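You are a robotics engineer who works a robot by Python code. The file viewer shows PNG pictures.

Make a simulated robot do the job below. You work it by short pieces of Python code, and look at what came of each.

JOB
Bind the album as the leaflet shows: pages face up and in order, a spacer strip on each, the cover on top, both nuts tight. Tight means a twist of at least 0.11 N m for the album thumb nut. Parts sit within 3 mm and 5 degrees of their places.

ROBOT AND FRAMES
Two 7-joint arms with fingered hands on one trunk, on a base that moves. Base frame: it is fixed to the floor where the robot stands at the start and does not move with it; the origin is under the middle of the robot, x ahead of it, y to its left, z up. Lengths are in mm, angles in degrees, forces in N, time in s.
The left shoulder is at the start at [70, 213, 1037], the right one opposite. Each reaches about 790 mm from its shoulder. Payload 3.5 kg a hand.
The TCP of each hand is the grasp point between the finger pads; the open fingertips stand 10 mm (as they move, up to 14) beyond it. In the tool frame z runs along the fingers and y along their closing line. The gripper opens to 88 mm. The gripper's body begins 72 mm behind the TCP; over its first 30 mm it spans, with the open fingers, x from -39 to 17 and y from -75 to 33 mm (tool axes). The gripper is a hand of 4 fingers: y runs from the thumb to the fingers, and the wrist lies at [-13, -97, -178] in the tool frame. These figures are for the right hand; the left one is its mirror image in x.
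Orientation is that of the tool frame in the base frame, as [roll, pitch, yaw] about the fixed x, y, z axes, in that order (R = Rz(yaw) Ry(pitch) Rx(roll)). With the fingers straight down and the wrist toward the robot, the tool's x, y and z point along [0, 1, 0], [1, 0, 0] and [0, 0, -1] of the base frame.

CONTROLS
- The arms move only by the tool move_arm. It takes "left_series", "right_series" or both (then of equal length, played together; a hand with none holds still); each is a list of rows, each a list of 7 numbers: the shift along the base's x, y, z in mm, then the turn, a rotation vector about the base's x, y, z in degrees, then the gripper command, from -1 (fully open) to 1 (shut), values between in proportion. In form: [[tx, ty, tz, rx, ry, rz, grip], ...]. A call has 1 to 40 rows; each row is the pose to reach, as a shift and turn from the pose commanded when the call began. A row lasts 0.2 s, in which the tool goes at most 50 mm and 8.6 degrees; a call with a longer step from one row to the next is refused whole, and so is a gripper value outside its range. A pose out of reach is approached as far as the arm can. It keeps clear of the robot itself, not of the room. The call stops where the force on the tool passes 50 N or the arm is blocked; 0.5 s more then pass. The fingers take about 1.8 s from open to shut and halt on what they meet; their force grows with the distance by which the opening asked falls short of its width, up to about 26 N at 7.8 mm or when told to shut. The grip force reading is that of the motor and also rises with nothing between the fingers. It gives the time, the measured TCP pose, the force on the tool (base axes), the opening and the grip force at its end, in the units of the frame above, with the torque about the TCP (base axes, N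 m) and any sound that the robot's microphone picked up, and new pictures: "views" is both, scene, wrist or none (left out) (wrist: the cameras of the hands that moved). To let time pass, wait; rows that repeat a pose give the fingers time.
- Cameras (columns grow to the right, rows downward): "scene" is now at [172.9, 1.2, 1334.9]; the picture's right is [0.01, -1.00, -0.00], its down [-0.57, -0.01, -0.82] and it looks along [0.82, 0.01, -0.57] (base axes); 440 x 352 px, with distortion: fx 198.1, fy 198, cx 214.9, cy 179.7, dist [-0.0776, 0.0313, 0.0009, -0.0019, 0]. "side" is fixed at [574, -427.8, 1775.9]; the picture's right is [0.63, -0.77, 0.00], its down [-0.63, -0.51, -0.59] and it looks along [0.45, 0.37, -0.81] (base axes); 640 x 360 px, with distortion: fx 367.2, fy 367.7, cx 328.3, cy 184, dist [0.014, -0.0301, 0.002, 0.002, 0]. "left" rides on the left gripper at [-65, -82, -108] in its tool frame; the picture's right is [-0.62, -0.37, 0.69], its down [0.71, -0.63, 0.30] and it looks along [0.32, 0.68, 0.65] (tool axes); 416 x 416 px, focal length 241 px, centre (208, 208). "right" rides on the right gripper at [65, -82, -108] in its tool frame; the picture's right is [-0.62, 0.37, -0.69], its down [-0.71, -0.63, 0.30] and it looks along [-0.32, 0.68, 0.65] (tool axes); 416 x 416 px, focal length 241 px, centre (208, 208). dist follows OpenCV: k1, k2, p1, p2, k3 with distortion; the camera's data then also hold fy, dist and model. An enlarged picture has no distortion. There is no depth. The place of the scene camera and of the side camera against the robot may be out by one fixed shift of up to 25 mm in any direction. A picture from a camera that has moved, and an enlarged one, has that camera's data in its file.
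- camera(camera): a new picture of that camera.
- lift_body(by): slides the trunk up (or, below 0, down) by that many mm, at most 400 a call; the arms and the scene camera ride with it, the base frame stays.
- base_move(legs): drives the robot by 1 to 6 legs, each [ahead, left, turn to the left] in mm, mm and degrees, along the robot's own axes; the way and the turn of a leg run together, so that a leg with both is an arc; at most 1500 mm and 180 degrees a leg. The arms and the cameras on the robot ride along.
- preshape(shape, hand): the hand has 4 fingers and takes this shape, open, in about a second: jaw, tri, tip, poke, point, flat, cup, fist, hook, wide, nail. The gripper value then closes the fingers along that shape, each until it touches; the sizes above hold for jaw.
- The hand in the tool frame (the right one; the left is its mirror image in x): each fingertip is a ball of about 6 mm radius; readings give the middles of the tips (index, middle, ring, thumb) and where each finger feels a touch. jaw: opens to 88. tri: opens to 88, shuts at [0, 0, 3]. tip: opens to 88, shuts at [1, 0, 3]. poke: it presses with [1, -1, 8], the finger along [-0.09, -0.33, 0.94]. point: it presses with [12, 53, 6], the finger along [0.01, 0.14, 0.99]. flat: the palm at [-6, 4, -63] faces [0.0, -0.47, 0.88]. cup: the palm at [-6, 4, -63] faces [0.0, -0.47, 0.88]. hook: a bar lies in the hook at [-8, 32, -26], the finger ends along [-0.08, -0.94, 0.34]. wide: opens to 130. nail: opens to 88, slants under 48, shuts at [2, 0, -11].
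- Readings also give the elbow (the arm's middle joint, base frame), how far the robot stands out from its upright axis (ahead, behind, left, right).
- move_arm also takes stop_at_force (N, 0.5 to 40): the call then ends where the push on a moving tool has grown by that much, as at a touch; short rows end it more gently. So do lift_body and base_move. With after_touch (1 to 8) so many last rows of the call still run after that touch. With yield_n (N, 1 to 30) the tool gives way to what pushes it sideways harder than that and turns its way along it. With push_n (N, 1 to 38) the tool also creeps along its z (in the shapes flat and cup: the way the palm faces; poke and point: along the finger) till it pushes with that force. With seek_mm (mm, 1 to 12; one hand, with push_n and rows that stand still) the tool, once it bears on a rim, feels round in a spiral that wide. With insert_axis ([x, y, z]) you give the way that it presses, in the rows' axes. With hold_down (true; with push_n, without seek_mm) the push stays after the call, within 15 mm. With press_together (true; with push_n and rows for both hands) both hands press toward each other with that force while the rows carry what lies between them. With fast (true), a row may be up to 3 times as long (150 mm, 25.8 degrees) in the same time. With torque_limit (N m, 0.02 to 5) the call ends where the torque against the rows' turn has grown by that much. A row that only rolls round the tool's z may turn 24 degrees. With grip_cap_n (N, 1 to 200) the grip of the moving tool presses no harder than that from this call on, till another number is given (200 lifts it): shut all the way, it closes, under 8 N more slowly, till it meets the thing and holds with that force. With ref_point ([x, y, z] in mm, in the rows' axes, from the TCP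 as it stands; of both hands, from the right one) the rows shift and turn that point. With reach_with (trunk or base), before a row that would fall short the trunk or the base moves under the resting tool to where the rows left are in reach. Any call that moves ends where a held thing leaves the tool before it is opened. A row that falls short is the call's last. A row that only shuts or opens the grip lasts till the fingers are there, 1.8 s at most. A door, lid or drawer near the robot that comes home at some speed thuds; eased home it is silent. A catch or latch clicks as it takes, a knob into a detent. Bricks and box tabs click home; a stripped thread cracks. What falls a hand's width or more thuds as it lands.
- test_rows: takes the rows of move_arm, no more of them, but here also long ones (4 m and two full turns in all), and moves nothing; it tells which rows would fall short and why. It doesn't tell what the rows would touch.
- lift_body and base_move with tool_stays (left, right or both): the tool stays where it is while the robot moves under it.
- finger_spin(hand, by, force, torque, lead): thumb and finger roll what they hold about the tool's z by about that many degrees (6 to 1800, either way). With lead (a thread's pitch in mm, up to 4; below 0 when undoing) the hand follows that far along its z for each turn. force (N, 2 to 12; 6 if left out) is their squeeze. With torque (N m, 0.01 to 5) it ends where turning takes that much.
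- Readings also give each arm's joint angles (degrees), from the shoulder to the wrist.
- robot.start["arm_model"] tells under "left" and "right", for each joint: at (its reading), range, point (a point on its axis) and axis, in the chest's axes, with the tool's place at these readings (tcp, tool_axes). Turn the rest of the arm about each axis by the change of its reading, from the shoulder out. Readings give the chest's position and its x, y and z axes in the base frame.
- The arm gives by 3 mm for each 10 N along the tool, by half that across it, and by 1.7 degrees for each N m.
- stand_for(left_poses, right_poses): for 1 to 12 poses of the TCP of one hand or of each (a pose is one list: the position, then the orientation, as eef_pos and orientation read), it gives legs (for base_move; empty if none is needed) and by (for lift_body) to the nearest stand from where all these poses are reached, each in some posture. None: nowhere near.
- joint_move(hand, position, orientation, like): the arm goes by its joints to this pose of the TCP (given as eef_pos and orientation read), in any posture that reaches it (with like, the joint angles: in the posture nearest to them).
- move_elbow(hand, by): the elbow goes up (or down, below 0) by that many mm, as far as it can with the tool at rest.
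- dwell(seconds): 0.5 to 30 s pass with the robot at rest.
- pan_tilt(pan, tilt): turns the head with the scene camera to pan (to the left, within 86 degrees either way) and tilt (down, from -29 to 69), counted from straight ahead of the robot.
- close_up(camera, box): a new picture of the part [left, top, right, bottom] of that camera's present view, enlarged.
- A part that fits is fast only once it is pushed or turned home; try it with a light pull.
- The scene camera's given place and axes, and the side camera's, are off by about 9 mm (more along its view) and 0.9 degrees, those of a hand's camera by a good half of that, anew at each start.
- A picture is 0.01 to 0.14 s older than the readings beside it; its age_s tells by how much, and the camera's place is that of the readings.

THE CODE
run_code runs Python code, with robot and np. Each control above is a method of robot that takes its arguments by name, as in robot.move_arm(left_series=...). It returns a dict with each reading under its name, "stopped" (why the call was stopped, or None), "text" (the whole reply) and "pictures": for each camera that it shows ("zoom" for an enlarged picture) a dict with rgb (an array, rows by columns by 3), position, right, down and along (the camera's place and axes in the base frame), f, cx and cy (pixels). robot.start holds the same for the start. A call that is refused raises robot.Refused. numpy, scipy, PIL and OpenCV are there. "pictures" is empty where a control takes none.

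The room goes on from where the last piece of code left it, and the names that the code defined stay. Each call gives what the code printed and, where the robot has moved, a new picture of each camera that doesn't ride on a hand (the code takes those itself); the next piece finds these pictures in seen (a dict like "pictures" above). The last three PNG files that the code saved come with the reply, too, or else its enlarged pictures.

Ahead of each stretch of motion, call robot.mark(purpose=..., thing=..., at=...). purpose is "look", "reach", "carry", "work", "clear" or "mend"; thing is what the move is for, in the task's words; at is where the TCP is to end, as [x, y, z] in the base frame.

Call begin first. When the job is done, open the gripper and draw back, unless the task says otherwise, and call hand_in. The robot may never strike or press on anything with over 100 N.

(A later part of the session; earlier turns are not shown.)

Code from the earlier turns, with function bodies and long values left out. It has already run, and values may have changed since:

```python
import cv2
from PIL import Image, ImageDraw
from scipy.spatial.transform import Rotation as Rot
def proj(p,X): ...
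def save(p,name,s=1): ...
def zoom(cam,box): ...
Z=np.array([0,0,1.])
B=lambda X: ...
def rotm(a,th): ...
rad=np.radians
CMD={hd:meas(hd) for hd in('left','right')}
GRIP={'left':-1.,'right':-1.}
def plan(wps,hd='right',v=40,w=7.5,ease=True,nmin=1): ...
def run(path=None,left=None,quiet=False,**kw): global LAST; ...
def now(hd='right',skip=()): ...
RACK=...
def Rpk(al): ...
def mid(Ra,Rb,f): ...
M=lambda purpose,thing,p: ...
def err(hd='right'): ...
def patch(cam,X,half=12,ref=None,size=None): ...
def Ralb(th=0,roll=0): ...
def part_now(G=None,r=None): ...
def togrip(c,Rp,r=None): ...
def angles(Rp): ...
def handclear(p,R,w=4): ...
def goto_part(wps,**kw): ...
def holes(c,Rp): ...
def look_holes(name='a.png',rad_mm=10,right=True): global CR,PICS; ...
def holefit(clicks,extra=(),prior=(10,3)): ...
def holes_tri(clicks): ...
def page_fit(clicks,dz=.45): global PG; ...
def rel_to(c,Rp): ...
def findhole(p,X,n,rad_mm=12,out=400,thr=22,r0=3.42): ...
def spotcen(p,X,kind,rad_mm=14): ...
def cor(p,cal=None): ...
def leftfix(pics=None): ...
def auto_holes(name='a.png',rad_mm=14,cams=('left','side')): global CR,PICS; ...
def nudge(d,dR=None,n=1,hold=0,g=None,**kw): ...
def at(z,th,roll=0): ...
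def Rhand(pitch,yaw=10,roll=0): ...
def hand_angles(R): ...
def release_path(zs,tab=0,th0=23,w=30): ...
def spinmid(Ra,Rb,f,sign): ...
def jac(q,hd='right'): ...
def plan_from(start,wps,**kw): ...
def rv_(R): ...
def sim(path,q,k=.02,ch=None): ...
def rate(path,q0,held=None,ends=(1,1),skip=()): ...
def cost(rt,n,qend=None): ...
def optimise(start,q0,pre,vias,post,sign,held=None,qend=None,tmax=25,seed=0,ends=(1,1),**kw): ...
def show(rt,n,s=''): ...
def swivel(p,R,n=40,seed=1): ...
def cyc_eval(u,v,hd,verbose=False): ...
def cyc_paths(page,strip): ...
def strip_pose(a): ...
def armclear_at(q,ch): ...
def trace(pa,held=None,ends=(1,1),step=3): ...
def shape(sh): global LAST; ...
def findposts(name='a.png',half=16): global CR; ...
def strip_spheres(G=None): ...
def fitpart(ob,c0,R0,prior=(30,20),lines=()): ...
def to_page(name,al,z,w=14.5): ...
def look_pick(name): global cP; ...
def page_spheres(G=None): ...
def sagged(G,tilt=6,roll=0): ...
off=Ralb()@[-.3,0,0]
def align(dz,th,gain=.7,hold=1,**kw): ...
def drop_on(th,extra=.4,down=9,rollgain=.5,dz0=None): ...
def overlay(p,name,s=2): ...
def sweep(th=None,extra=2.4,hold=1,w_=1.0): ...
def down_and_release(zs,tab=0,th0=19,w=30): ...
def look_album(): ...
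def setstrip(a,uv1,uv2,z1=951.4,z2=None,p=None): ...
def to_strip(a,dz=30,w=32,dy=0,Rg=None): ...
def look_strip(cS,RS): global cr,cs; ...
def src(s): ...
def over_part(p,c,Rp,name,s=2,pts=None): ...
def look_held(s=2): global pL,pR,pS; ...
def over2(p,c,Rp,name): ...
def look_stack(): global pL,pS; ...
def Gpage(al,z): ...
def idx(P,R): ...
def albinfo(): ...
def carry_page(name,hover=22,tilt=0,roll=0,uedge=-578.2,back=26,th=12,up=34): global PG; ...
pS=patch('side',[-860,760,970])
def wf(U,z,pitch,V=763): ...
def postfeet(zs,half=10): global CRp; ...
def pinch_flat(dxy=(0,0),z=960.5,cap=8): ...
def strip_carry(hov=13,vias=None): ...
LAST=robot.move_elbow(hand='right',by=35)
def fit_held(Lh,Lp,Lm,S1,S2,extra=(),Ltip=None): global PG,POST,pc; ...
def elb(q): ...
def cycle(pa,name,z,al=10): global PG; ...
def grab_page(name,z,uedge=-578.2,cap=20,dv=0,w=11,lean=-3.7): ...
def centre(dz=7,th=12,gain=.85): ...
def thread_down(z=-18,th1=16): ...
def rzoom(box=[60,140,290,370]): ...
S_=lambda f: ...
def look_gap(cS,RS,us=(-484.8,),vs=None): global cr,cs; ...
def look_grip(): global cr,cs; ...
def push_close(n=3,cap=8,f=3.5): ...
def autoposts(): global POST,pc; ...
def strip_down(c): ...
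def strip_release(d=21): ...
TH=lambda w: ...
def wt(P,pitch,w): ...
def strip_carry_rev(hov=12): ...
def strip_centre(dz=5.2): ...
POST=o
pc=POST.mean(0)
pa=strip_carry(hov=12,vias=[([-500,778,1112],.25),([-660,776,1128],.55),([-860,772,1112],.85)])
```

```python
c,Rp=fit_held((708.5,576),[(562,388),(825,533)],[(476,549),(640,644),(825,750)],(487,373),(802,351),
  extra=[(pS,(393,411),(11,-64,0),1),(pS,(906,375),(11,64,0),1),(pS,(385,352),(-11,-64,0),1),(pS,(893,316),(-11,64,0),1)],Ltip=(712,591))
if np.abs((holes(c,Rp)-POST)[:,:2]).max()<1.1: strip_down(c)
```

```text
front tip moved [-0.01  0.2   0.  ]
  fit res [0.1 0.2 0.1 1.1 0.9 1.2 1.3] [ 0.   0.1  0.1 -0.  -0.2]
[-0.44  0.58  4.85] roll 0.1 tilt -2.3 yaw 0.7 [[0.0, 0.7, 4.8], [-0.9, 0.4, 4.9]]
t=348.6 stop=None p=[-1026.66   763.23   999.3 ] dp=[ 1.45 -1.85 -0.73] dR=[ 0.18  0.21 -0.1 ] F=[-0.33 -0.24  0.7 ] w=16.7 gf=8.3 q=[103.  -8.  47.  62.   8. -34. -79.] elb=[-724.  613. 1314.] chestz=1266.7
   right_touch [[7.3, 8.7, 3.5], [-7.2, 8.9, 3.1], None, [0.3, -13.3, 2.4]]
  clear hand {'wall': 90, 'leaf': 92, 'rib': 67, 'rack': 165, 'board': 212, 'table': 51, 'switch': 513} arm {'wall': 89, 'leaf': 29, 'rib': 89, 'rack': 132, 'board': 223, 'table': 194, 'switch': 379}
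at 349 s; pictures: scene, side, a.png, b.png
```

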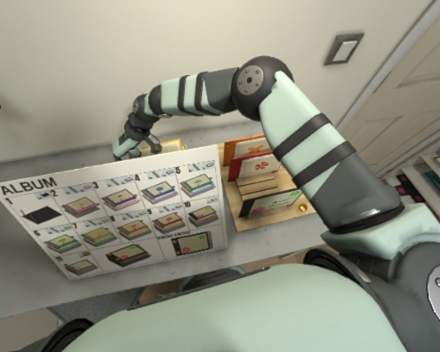

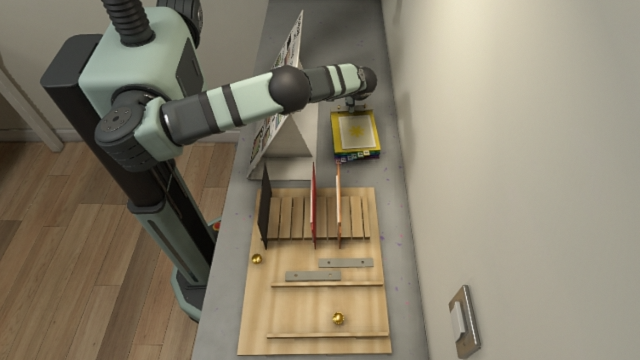

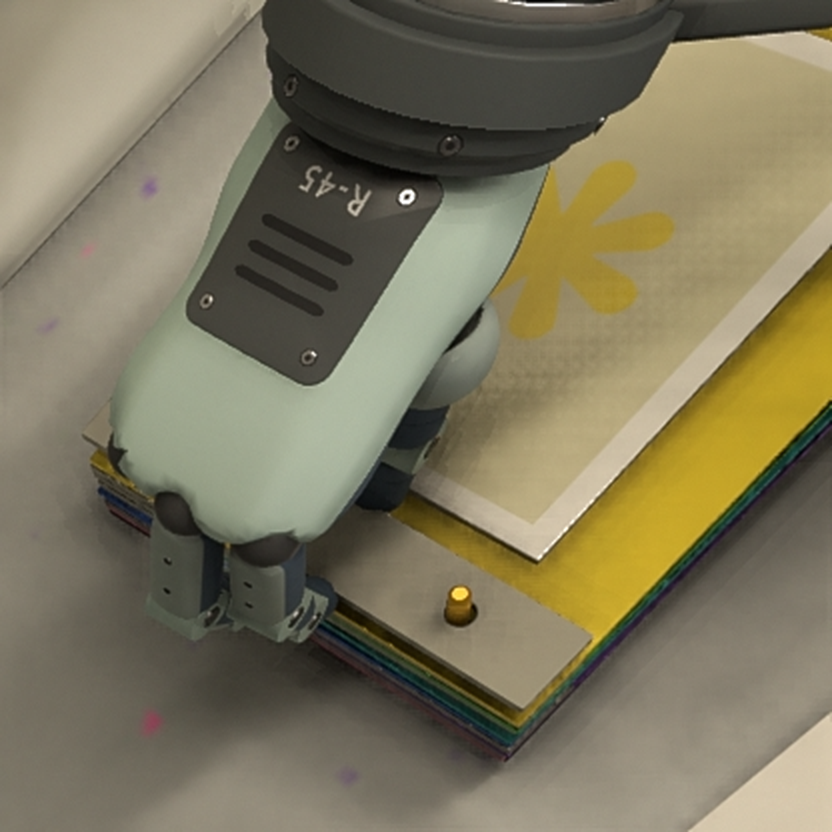

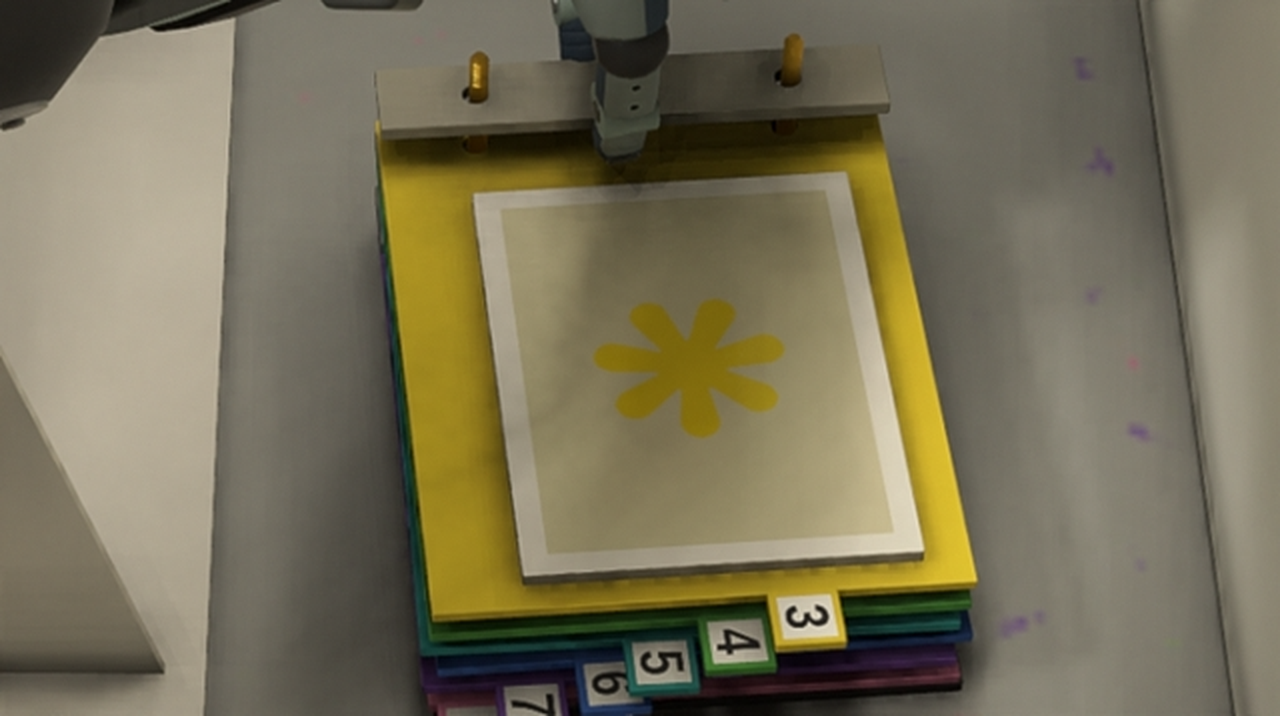

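```python
strip_release(7.5)
cP=patch('side',[-590,700,1015]);q=cor(cP)
im=cv2.resize(np.array(cP['rgb']).copy(),None,fx=2,fy=2,interpolation=cv2.INTER_CUBIC)
for n in('orange','red'):
    for X in([-579,RACK[n],1077.2],[-579,RACK[n],947.6]):
        uv=proj(q,B(X))[0]*2+.5;cv2.drawMarker(im,(int(uv[0]),int(uv[1])),(255,255,255),cv2.MARKER_CROSS,14,1);print(n,X,uv.round())
Image.fromarray(im).save('c.png')
```

```text
t=350.4 stop=None p=[-1027.62   762.87   993.4 ] dp=[ 0.49 -2.21  0.87] dR=[ 0.18  0.21 -0.1 ] F=[-1.92  0.05  0.9 ] w=30.7 gf=0.1 q=[102.  -9.  46.  61.   7. -34. -79.] elb=[-726.  612. 1308.] chestz=1266.7
   right_touch [None, None, None, [1.6, -29.0, 6.4]]
  clear hand {'wall': 90, 'leaf': 95, 'rib': 66, 'rack': 165, 'board': 209, 'table': 44, 'switch': 514} arm {'wall': 89, 'leaf': 24, 'rib': 85, 'rack': 128, 'board': 218, 'table': 187, 'switch': 380}
orange [-579, 718.6, 1077.2] [746. 246.]
orange [-579, 718.6, 947.6] [732. 565.]
red [-579, 658.3, 1077.2] [412. 250.]
red [-579, 658.3, 947.6] [437. 569.]
at 350 s; pictures: scene, side, a.png, b.png, c.png
```

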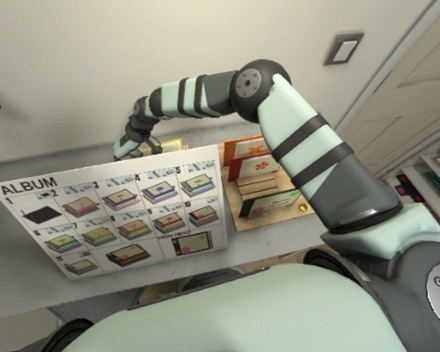

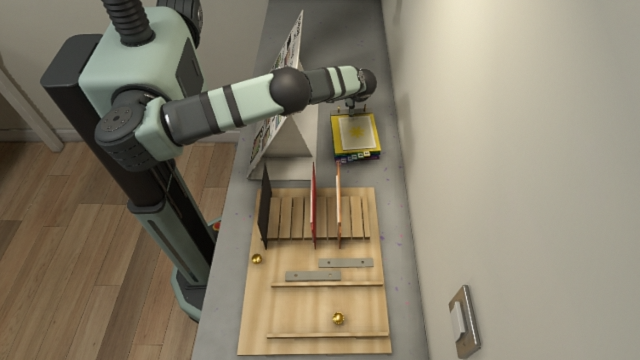

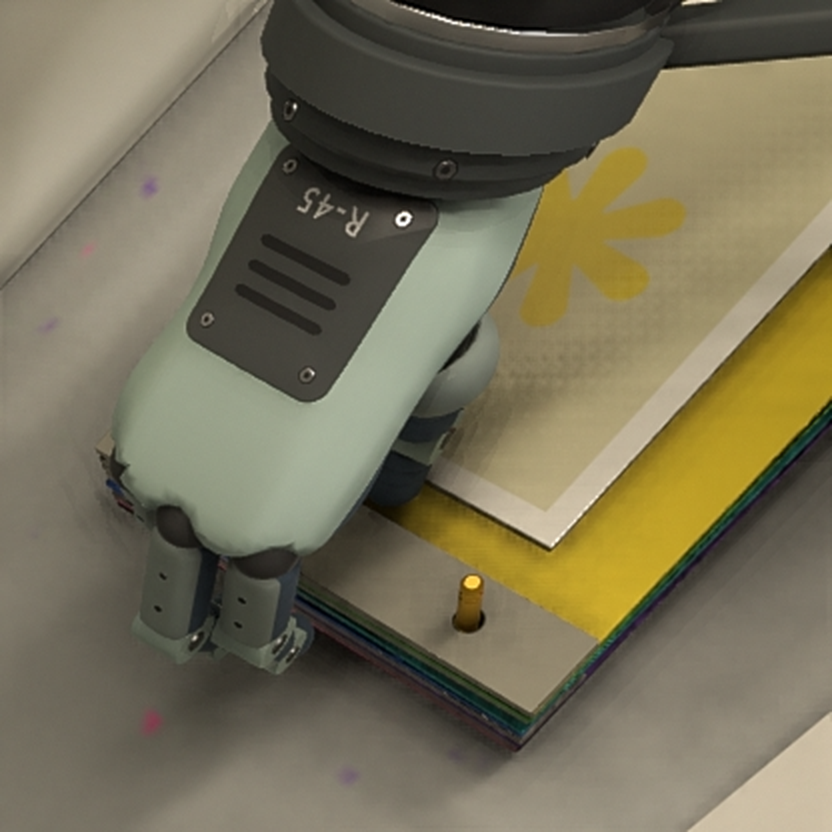

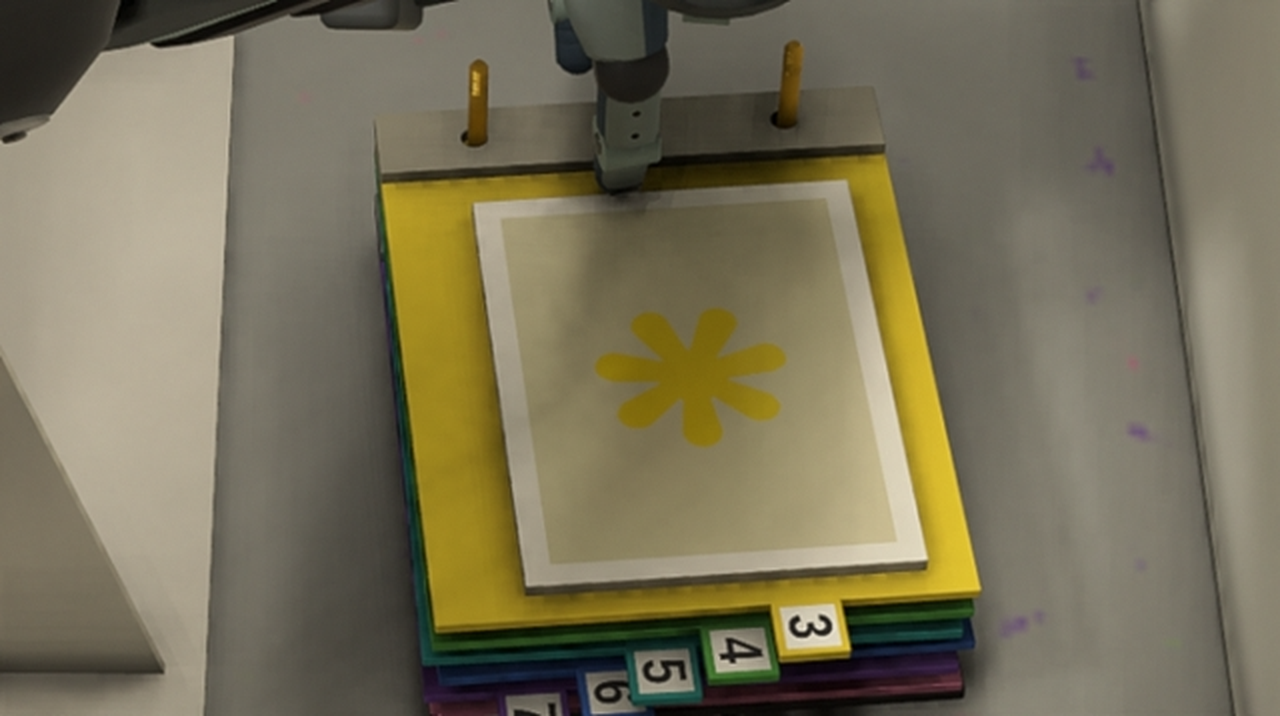

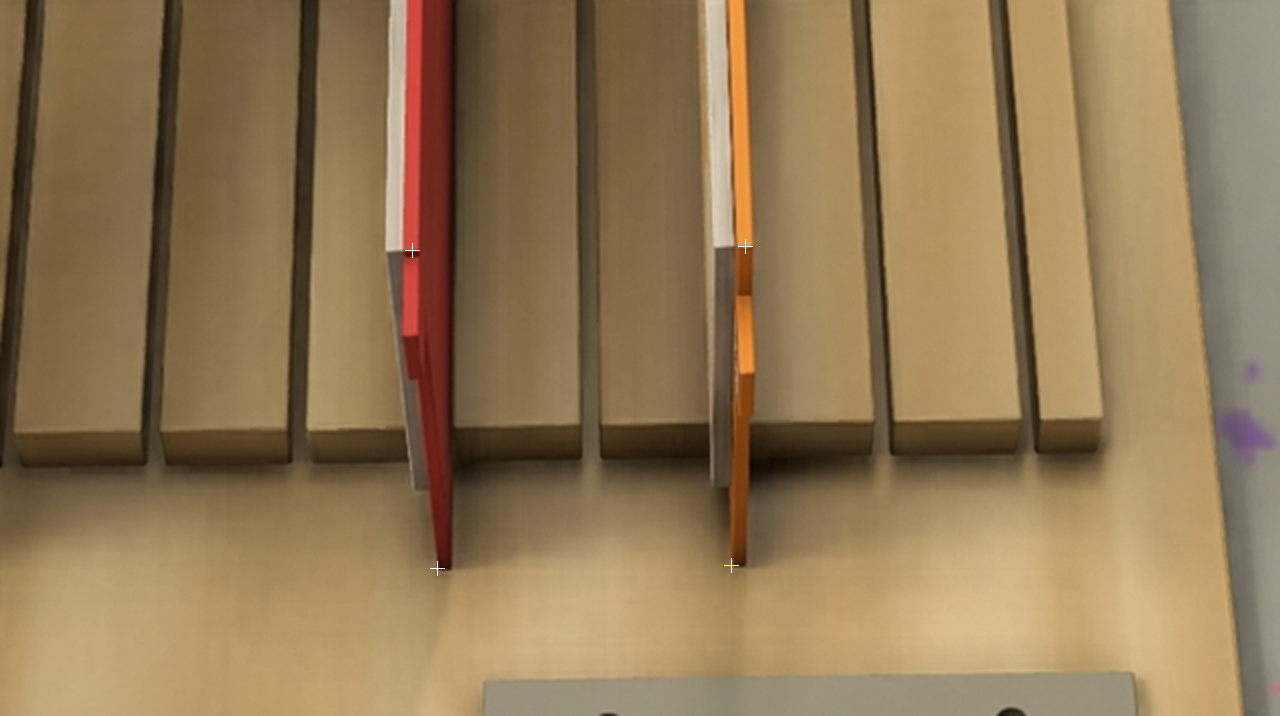

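```python
pa=to_page('orange',10,1010);cycle(pa,'orange',1010)
```

```text
reach 21 rows; margin 15.0 err 0 step 15 {'wall': 69, 'leaf': 60, 'rib': 80, 'rack': 21, 'board': 35, 'table': 60, 'switch': 124} end q [ 74.  75.  46.  78. -54. -43.  -5.]
   elbow [-378.  427. 1223.]
grab 6 rows; margin 31.0 err 0 step 3 {'wall': 146, 'leaf': 244, 'rib': 204, 'rack': 999, 'board': 16, 'table': 41, 'switch': 194} end q [ 80.  74.  42.  89. -47. -35. -14.]
carry 22 rows; margin 23.0 err 0 step 18 {'wall': 17, 'leaf': 126, 'rib': 110, 'rack': 94, 'board': 89, 'table': 91, 'switch': 147} end q [ 97.  26.  73.  75.  49. -42.  52.]
   elbow [-561.  612. 1294.]
at 350 s; pictures: none, as the robot has not moved
```

```python
def ease_j(pa,mx=7.5,q0=None,start=None):
    q0=LAST['right_joint angles'] if q0 is None else q0
    Q=np.vstack([q0,np.array(rate(pa,q0)['Q'])[-len(pa):]]);st=np.abs(np.diff(Q,axis=0)).max(1);print(' steps',st.round().astype(int).tolist())
    full=[(start or CMD['right'])[:2]+(GRIP['right'],)]+list(pa)
    w=np.maximum(1,st/mx);w=np.maximum(w,np.convolve(np.r_[w[0],w,w[-1]],[.25,.5,.25],'valid'));cum=np.r_[0,np.cumsum(w)];n=min(40,int(np.ceil(cum[-1]-.2)));out=[]
    for s in np.linspace(0,cum[-1],n+1)[1:]:
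        x=np.interp(s,cum,np.arange(len(cum)));i=min(int(x),len(pa)-1);f=x-i;a,b=full[i],full[i+1]
        out.append((np.array(a[0])*(1-f)+np.array(b[0])*f,mid(a[1],b[1],f),a[2]*(1-f)+b[2]*f))
    return out
pb=ease_j(pa);trace(pb,step=0)
```

```text
steps [3, 4, 7, 8, 7, 8, 9, 8, 8, 7, 6, 5, 5, 5, 5, 6, 7, 12, 15, 11, 5]
 24 rows; margin 15.0 err 0 step 8 {'wall': 69, 'leaf': 60, 'rib': 80, 'rack': 20, 'board': 33, 'table': 58, 'switch': 123} end q [ 74.  75.  47.  78. -53. -43.  -5.]
  test: every row is in reach
at 350 s; pictures: scene, side
```

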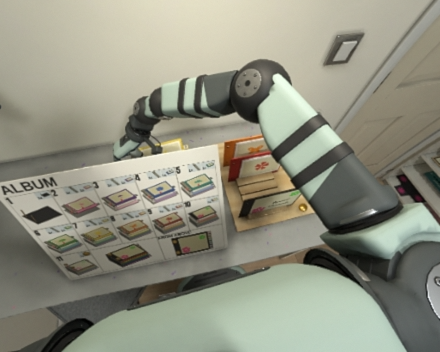

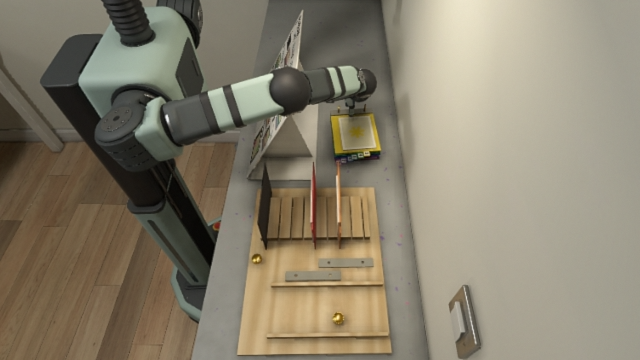

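```python
M('reach','orange page 2',[-589,718,1010]);r=run(pb,grip_cap_n=20);look_pick('orange');autoposts();albinfo()
cR=zoom('right',[60,140,290,370]);save(cR,'a.png',2)
```

```text
t=356.4 stop=None p=[-537.38  716.66 1012.2 ] dp=[ 0.62 -0.64 -0.8 ] dR=[-0.33  0.11 -0.12] F=[0.  0.  0.5] w=15.7 gf=0.1 q=[ 75.  76.  46.  79. -52. -43.  -6.] elb=[-377.  423. 1223.] chestz=1265.5
 posts moved [[3.9, 0.1, 0.0], [3.3, -0.0, 0.0]] d 80.2
yaw 4.6 shift [-31.8    0.81] 31.8 [[-1018.45   729.74  1010.4 ]
 [-1024.9    809.68  1010.4 ]]
at 356 s; pictures: scene, side, b.png, a.png
```

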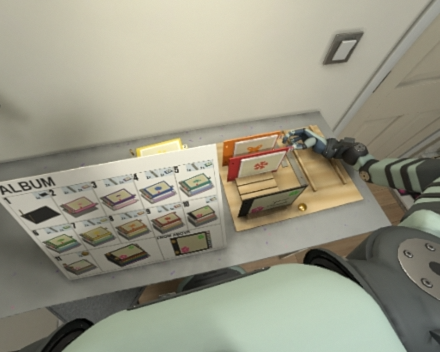

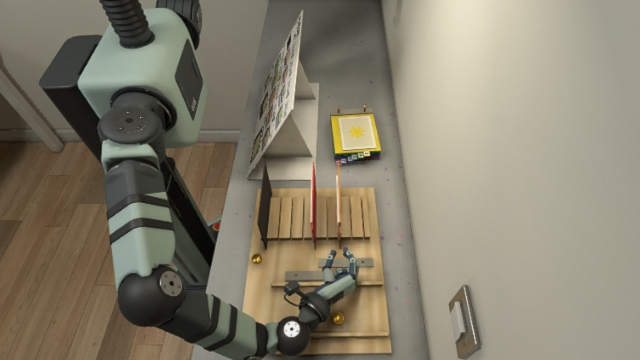

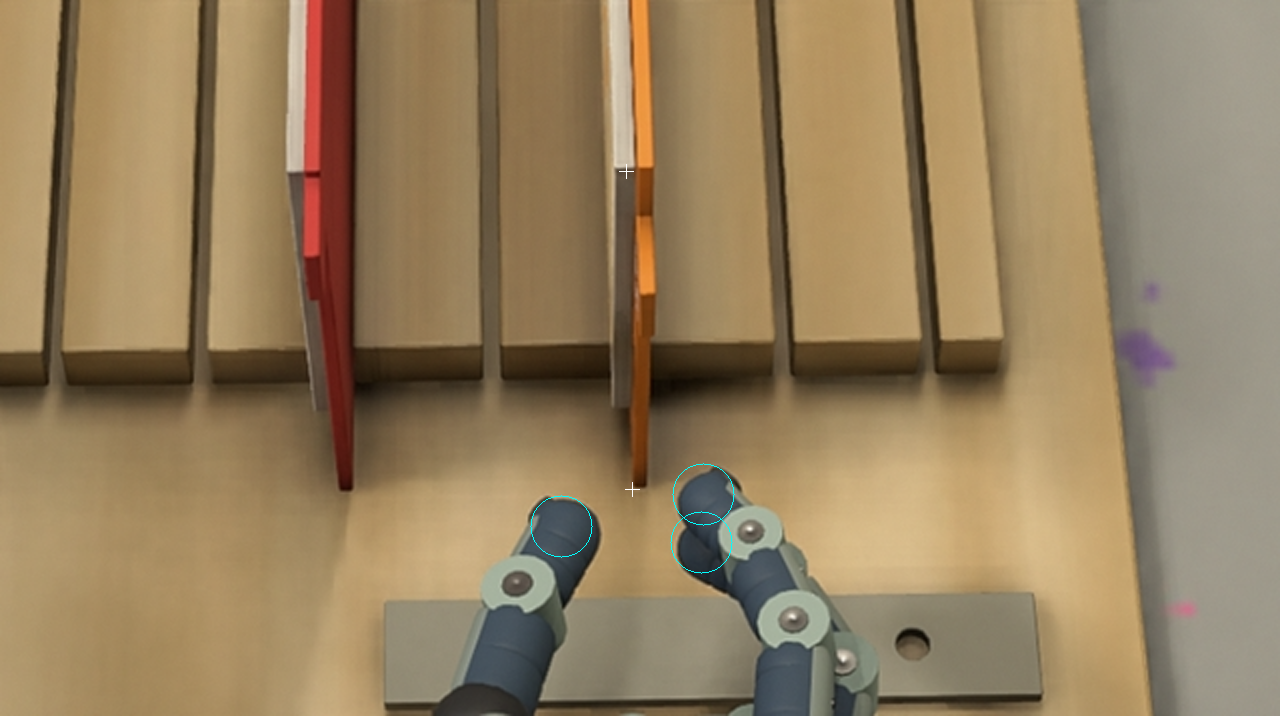

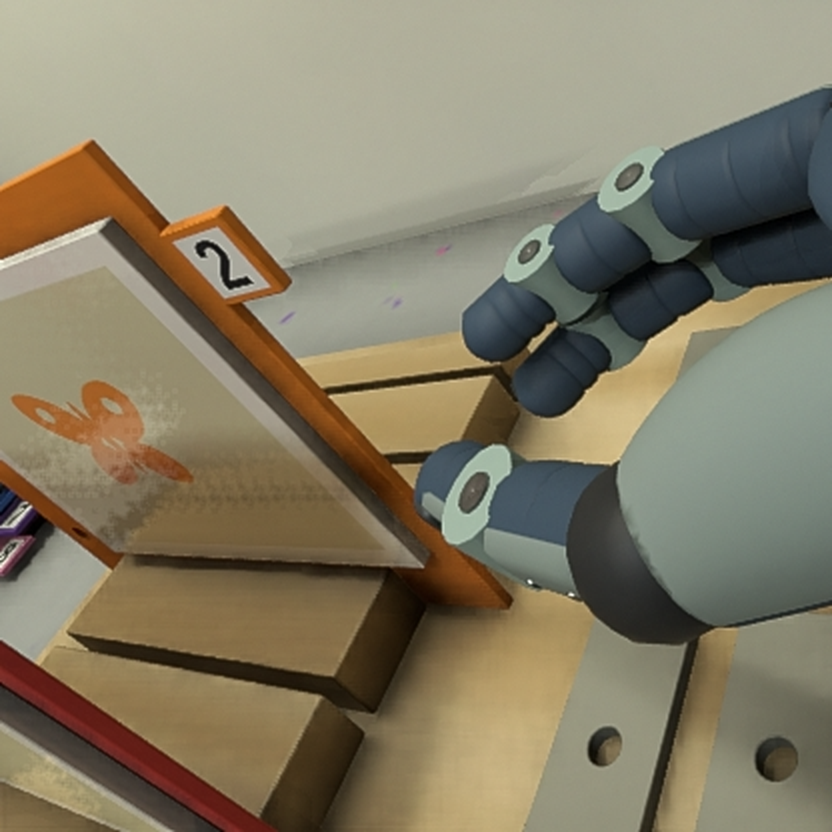

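```python
r=grab_page('orange',1012,uedge=-579,lean=-1.6,w=13);look_pick('orange')
```

```text
t=358.1 stop=None p=[-589.45  717.32 1011.5 ] dp=[ 0.68 -1.54 -1.3 ] dR=[-0.33  0.11 -0.12] F=[ 0.36 -0.96 -0.2 ] w=11.1 gf=0.0 q=[ 79.  76.  46.  91. -42. -35. -16.] elb=[-371.  419. 1227.] chestz=1265.5
t=359.0 stop=None p=[-589.23  717.26 1011.5 ] dp=[ 0.89 -1.59 -1.3 ] dR=[-0.33  0.11 -0.12] F=[-0.67 -0.48  0.5 ] w=0.3 gf=19.8 q=[ 79.  76.  46.  91. -42. -36. -16.] elb=[-371.  419. 1227.] chestz=1265.5
   left_mean force [-0.04, -0.13, -0.13]
   right_mean force [0.07, -0.35, 0.07]
   right_touch [[7.0, 2.9, 3.9], [-7.6, 3.1, 2.6], None, [-0.5, -4.3, 2.8]]
[[7.7, 5.6, 4.2], [-7.7, 7.5, 2.9], [-21.3, -6.0, -47.1], [-0.5, -8.5, 3.2]]
at 359 s; pictures: scene, side, b.png
```

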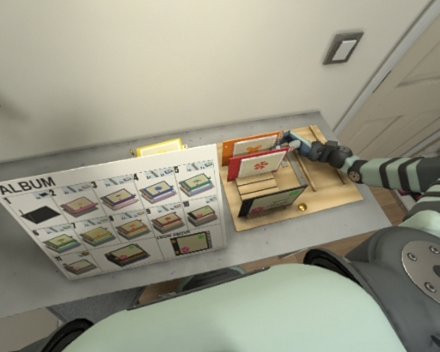

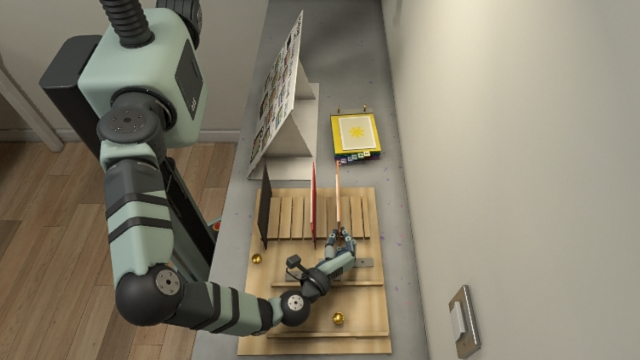

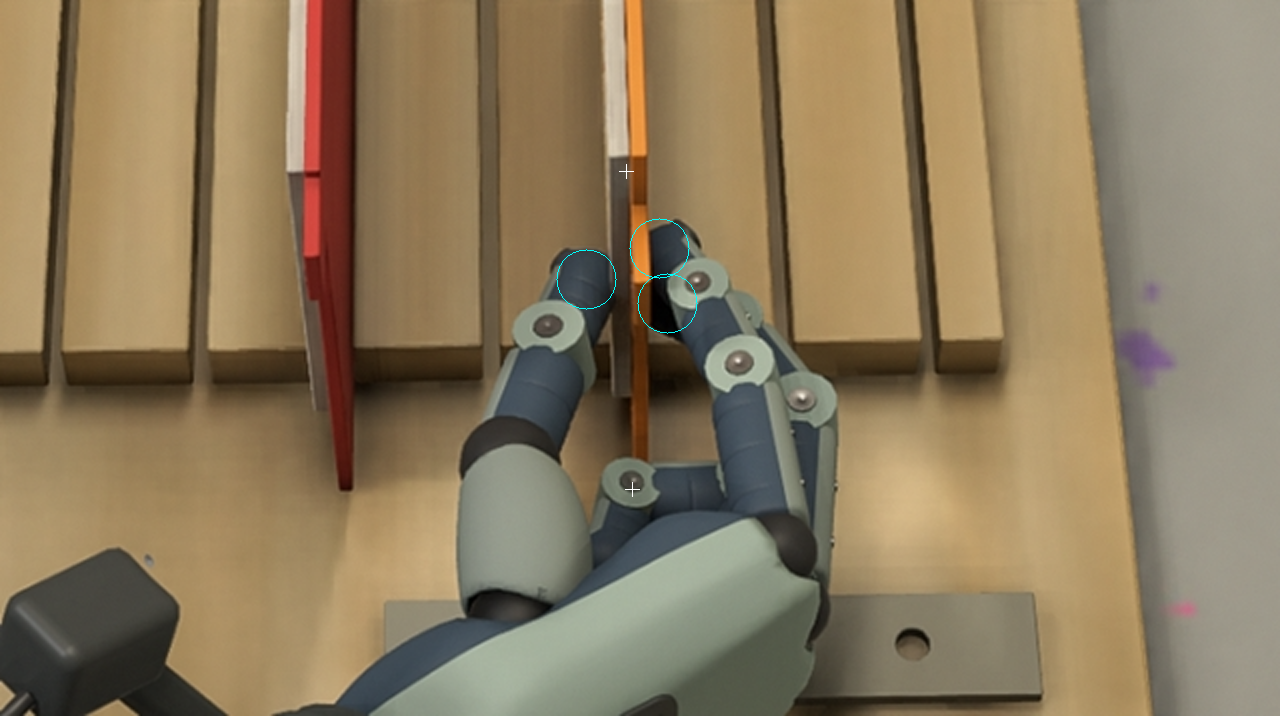

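```python
YAWG=2.5
def sagged(G,tilt=6,roll=0):
    t=-G[1].T@G[0];R=G[1]@rotm([0,0,1],rad(YAWG))@rotm([0,1,0],-rad(tilt))@rotm([1,0,0],rad(roll));return -R@t,R
pa=carry_page('orange',uedge=-580.8,tilt=1.5);pb=ease_j(pa);trace(pb,page_spheres(),ends=(9,0),step=0)
```

```text
25 rows; margin 22.0 err 0 step 14 {'wall': 18, 'leaf': 100, 'rib': 62, 'rack': 55, 'board': 85, 'table': 88, 'switch': 145} end q [ 96.  27.  76.  75.  49. -40.  52.]
  test: every row is in reach
 steps [2, 1, 3, 5, 7, 14, 12, 8, 9, 8, 7, 6, 6, 5, 5, 5, 6, 6, 6, 5, 5, 5, 4, 3, 2]
 28 rows; margin 22.0 err 0 step 7 {'wall': 18, 'leaf': 100, 'rib': 62, 'rack': 55, 'board': 85, 'table': 88, 'switch': 145} end q [ 96.  27.  76.  75.  49. -40.  52.]
  test: every row is in reach
at 359 s; pictures: scene, side
```

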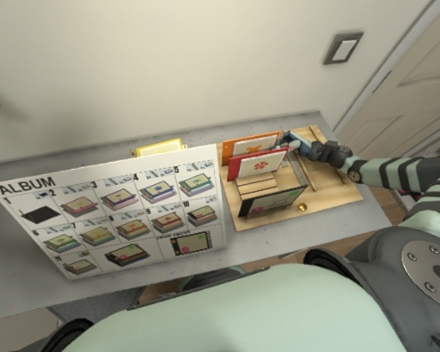

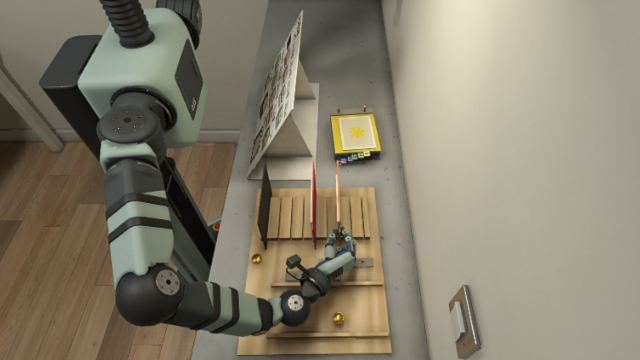

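```python
M('carry','orange page 2',pb[-1][0]-[0,0,42]);r=run(pb);now();cl=auto_holes(rad_mm=20);print(cl);c,Rp=page_fit(cl)
```

```text
t=365.1 stop=None p=[-874.19  781.3  1061.  ] dp=[ 0.45  0.83 -2.02] dR=[-0.19 -0.16  0.19] F=[ 0.63  0.12 -0.4 ] w=0.0 gf=20.0 q=[ 95.  28.  78.  76.  51. -38.  51.] elb=[-547.  606. 1284.] chestz=1266.0
   right_touch [[4.9, 3.5, 3.8], [-4.1, 3.8, 2.8], None, [1.0, -4.6, 2.7]]
  clear hand {'wall': 23, 'leaf': 146, 'rib': 110, 'rack': 97, 'board': 86, 'table': 94, 'switch': 307} arm {'wall': 65, 'leaf': 130, 'rib': 152, 'rack': 113, 'board': 186, 'table': 211, 'switch': 251}
 scores [3.9, 25.1, 6.3, 7.3]
[(0.0, 399.0), (296.0, 300.0), (78.0, 247.0), (62.0, 232.0)]
 d=66.4 roll 13.7 tilt 11.4 yaw -19.3 holes-posts [[-20.7, 4.2, -1.3], [-0.8, -12.5, 14.1]] moved in grip [-11.3  -4.4 -13.2] tcp in page [154.8  57.2   0.5]
at 365 s; pictures: scene, side, a.png
```

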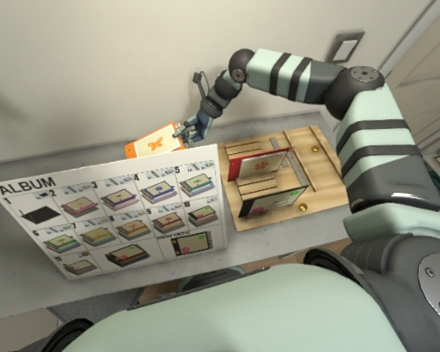

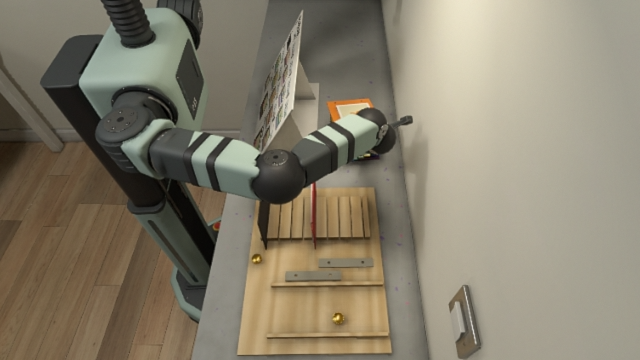

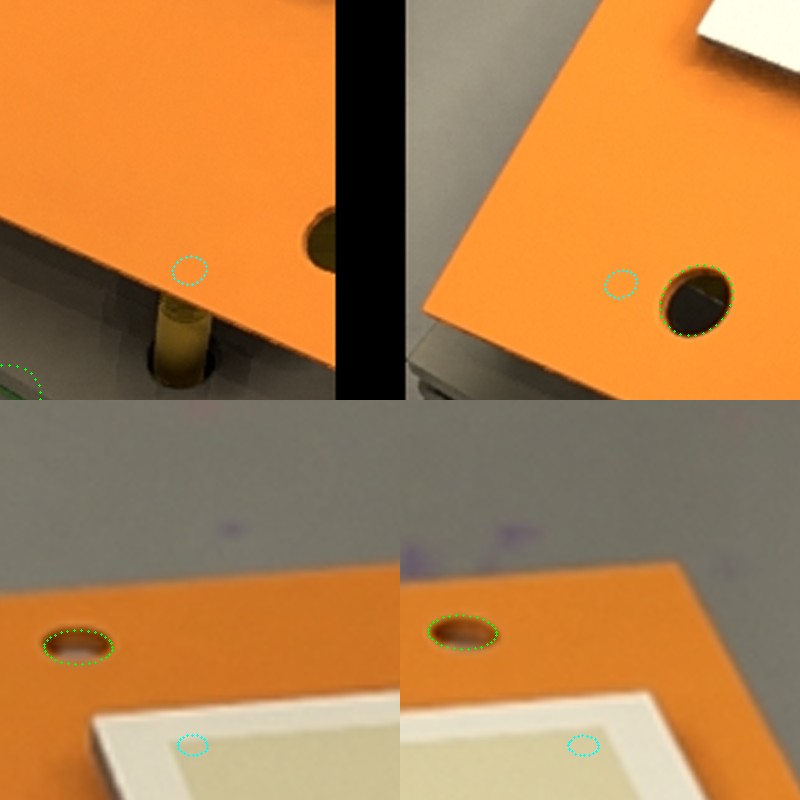

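```python
PG=togrip(pc+[2,-12,16],rotm(Z,rad(4.3))@Ralb(13));cl=auto_holes(rad_mm=16);print(cl);c,Rp=page_fit(cl)
```

```text
scores [21.7, 25.9, 6.1, 6.0]
[(211.0, 183.0), (206.0, 209.0), (192.0, 178.0), (188.0, 216.0)]
 d=80.1 roll -3.2 tilt 12.9 yaw 5.4 holes-posts [[5.7, -11.6, 18.5], [-0.8, -12.7, 14.2]] moved in grip [ 0.5 -0.1  0.4] tcp in page [150.9  -2.    0.5]
at 365 s; pictures: a.png
```

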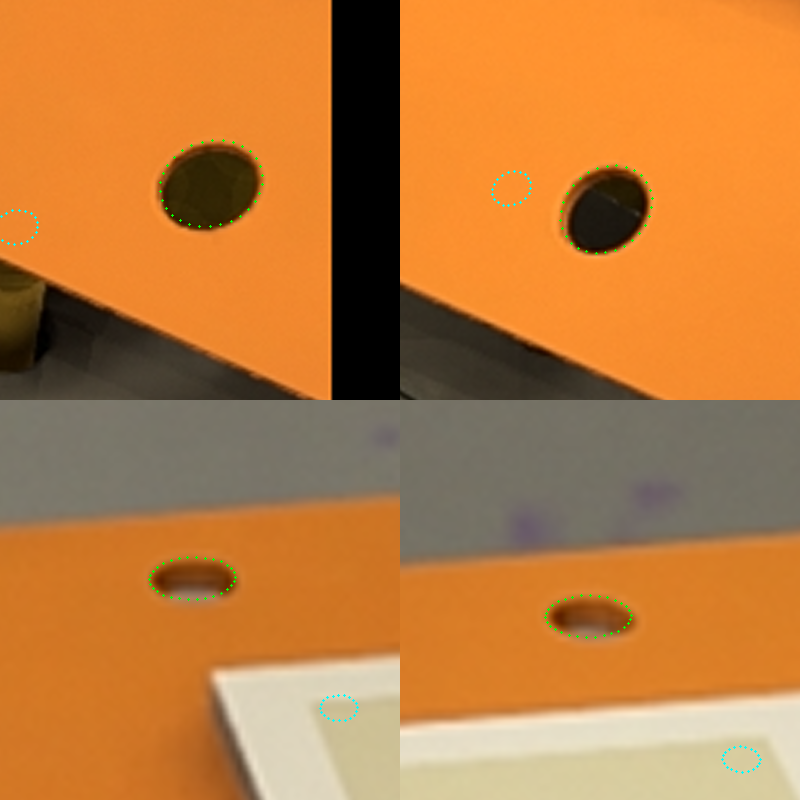

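```python
r=centre(6.5,12,gain=1.0);now();cl=auto_holes();c,Rp=page_fit(cl)
```

```text
shift [ -0.62  -1.66 -12.25] turn [ 2.98  1.28 -4.75] rack 89.0
t=367.0 stop=None p=[-874.43  777.31 1049.6 ] dp=[ 0.83 -1.5  -1.17] dR=[-0.24 -0.23  0.13] F=[-0.26 -0.31 -0.1 ] w=0.4 gf=20.2 q=[ 89.  33.  84.  83.  50. -28.  53.] elb=[-526.  595. 1263.] chestz=1266.1
   right_touch [[6.7, 5.5, 4.1], [-6.5, 4.1, 3.2], None, [1.5, -2.4, 1.9]]
  clear hand {'wall': 38, 'leaf': 140, 'rib': 103, 'rack': 86, 'board': 73, 'table': 80, 'switch': 308} arm {'wall': 86, 'leaf': 125, 'rib': 139, 'rack': 90, 'board': 170, 'table': 195, 'switch': 247}
 scores [28.1, 2.5, 2.9, 3.3]
 d=83.5 roll -3.4 tilt 7.6 yaw -3.0 holes-posts [[-3.0, 10.4, 20.8], [1.7, 13.8, 16.0]] moved in grip [-0.8 14.2 11.2] tcp in page [149.1  -8.8   0.5]
at 367 s; pictures: scene, side, a.png
```

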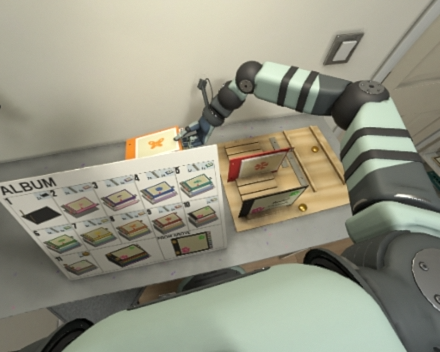

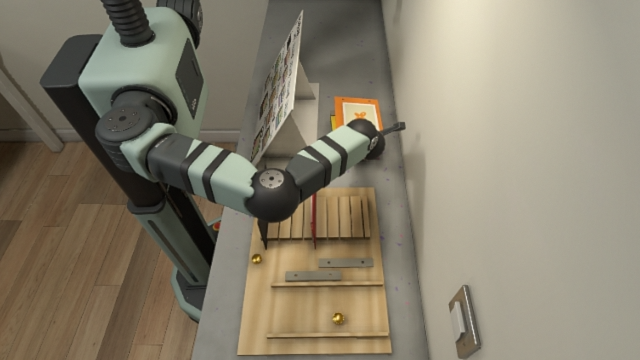

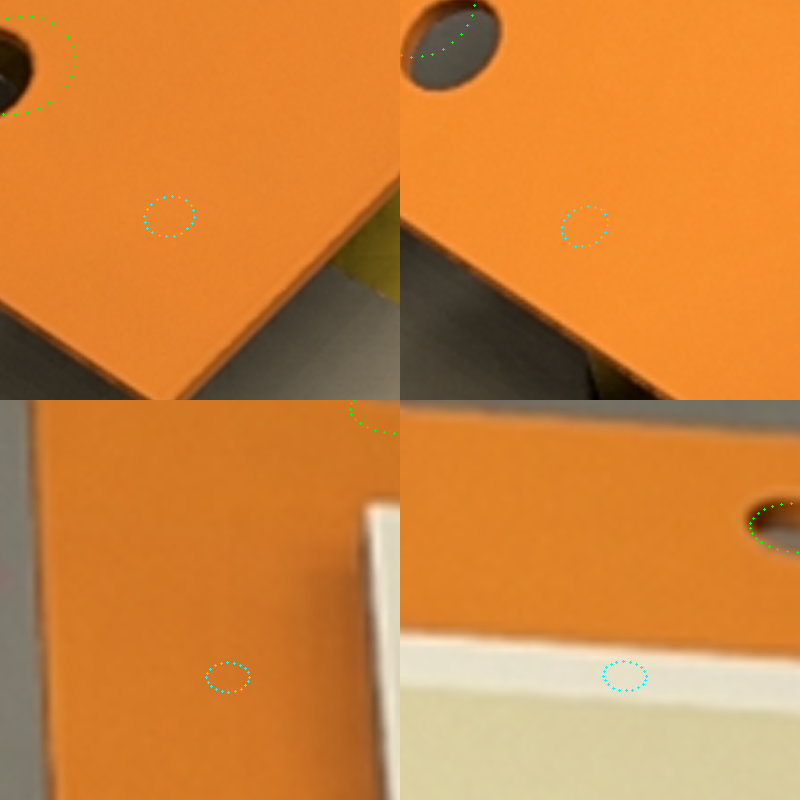

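```python
PG=togrip(pc+[-1,14,17],rotm(Z,rad(-4))@Ralb(8,-5));cl=auto_holes(rad_mm=16);print(cl);c,Rp=page_fit(cl);print(LAST['right_fingertips']);cr=rzoom();save(cr,'b.png',2)
```

```text
scores [22.3, 15.7, 5.9, 6.0]
[(221.0, 217.0), (218.0, 221.0), (159.0, 171.0), (157.0, 178.0)]
 d=79.8 roll -5.6 tilt 7.5 yaw -3.9 holes-posts [[-5.0, 11.5, 22.5], [1.4, 11.0, 14.8]] moved in grip [-0.8 -2.8  1.6] tcp in page [150.4  -5.6   0.5]
[[7.3, 8.6, 3.7], [-7.6, 6.1, 3.6], [-20.9, -4.8, -55.6], [1.8, -6.1, 2.1]]
at 367 s; pictures: a.png, b.png
```

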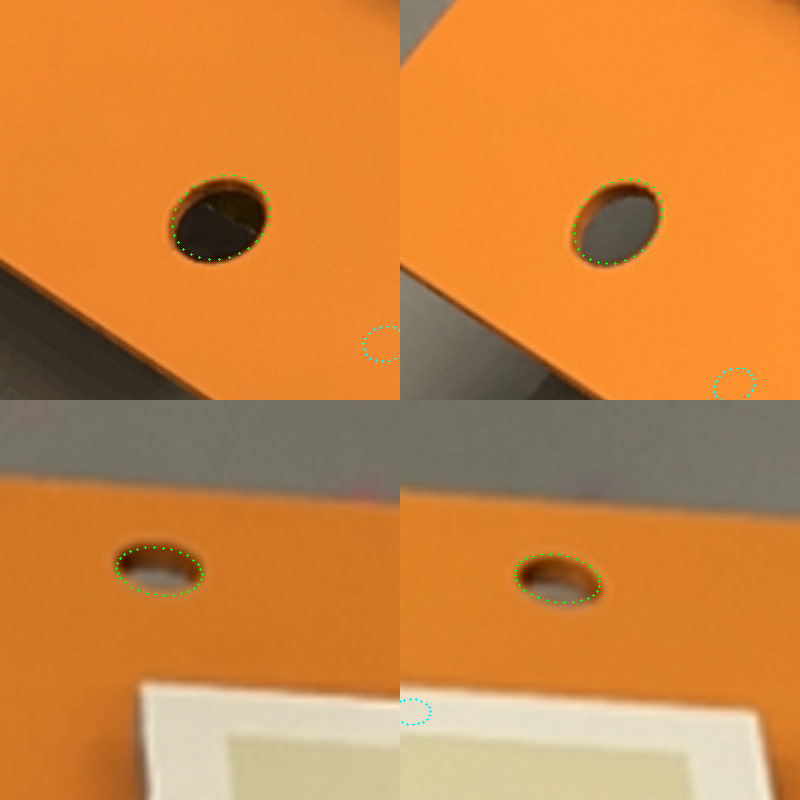

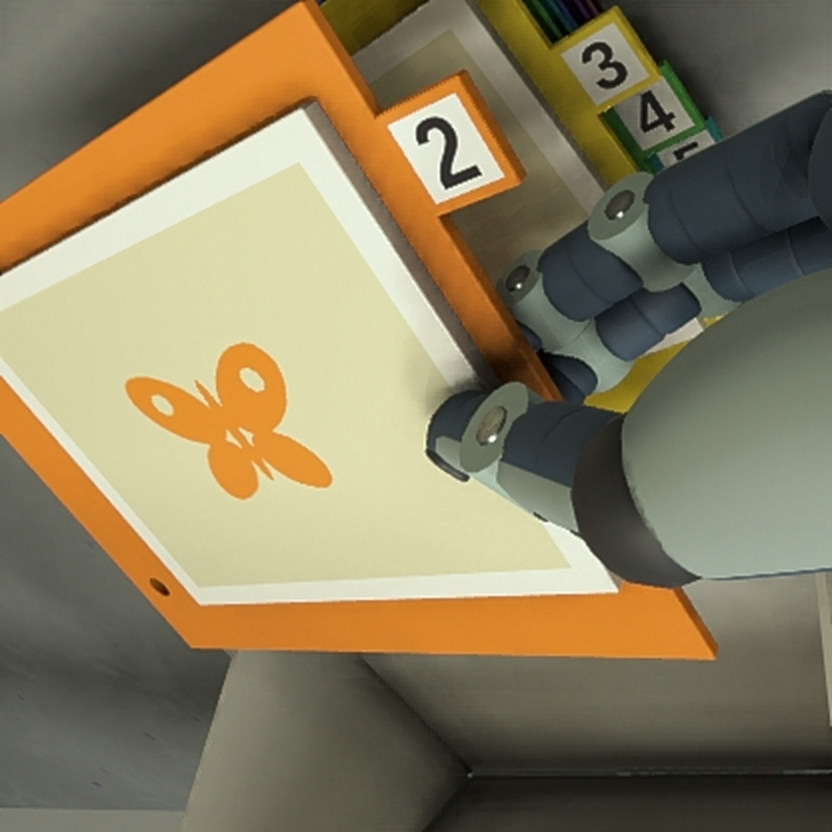

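```python
w=rel_to(pc+off+[0,0,7],Ralb(11,-1));print(handclear(w[0]+err(),w[1]),hand_angles(w[1]))
def centre(dz=7,th=12,gain=.85,roll=None):
    c,Rp=part_now();e=Rot.from_matrix(Ralb().T@Rp).as_euler('xyz',degrees=True)
    w=rel_to(pc+off+[0,0,dz],rotm(Z,rad(e[2]*(1-gain)))@Ralb(th,e[0]*(1-gain) if roll is None else roll));pa=plan([w],v=5,w=2,ease=False);cl_=handclear(w[0]+err(),w[1]);print(' shift',w[0]-CMD['right'][0],'turn',np.degrees(rv_(w[1]@CMD['right'][1].T)),'rack',round(cl_['rack']),'wall',round(cl_['wall']))
    assert cl_['wall']>10 and cl_['rack']>10
    return run(pa+[pa[-1]])
r=centre(7,11,gain=1.0,roll=-.7);now();cl=auto_holes(rad_mm=16);c,Rp=page_fit(cl)
```

```text
{'wall': np.float64(41.43355442851987), 'leaf': np.float64(139.8527378340903), 'rib': np.float64(107.07455323477207), 'rack': np.float64(89.860811727667), 'board': np.float64(70.91343831790736), 'table': np.float64(76.45224805830924), 'switch': np.float64(314.5054000433869)} (np.float64(13.69723476803788), np.float64(5.9594045810363), np.float64(5.718435873272409))
 shift [-0.06 -1.32 -2.95] turn [ 5.   -3.31  4.65] rack 90 wall 42
t=368.1 stop=None p=[-874.86  775.71 1047.3 ] dp=[ 0.46 -1.78 -0.51] dR=[-0.22 -0.15 -0.1 ] F=[-0.83  0.57 -1.1 ] w=0.0 gf=19.5 q=[ 92.  31.  82.  83.  50. -26.  48.] elb=[-533.  600. 1272.] chestz=1266.1
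   right_touch [[8.1, 4.8, 4.1], [-5.1, 3.2, 3.0], None, [2.7, -3.3, 3.3]]
  clear hand {'wall': 44, 'leaf': 138, 'rib': 106, 'rack': 88, 'board': 71, 'table': 77, 'switch': 316} arm {'wall': 86, 'leaf': 120, 'rib': 137, 'rack': 98, 'board': 176, 'table': 201, 'switch': 251}
 scores [23.3, 21.7, 7.9, 7.5]
 d=80.2 roll 0.7 tilt 12.7 yaw 0.4 holes-posts [[0.6, -0.3, 3.0], [-0.2, -0.4, 4.0]] moved in grip [ 0.9 -0.6 -4.4] tcp in page [150.4  -6.5   0.5]
at 368 s; pictures: scene, side, a.png
```

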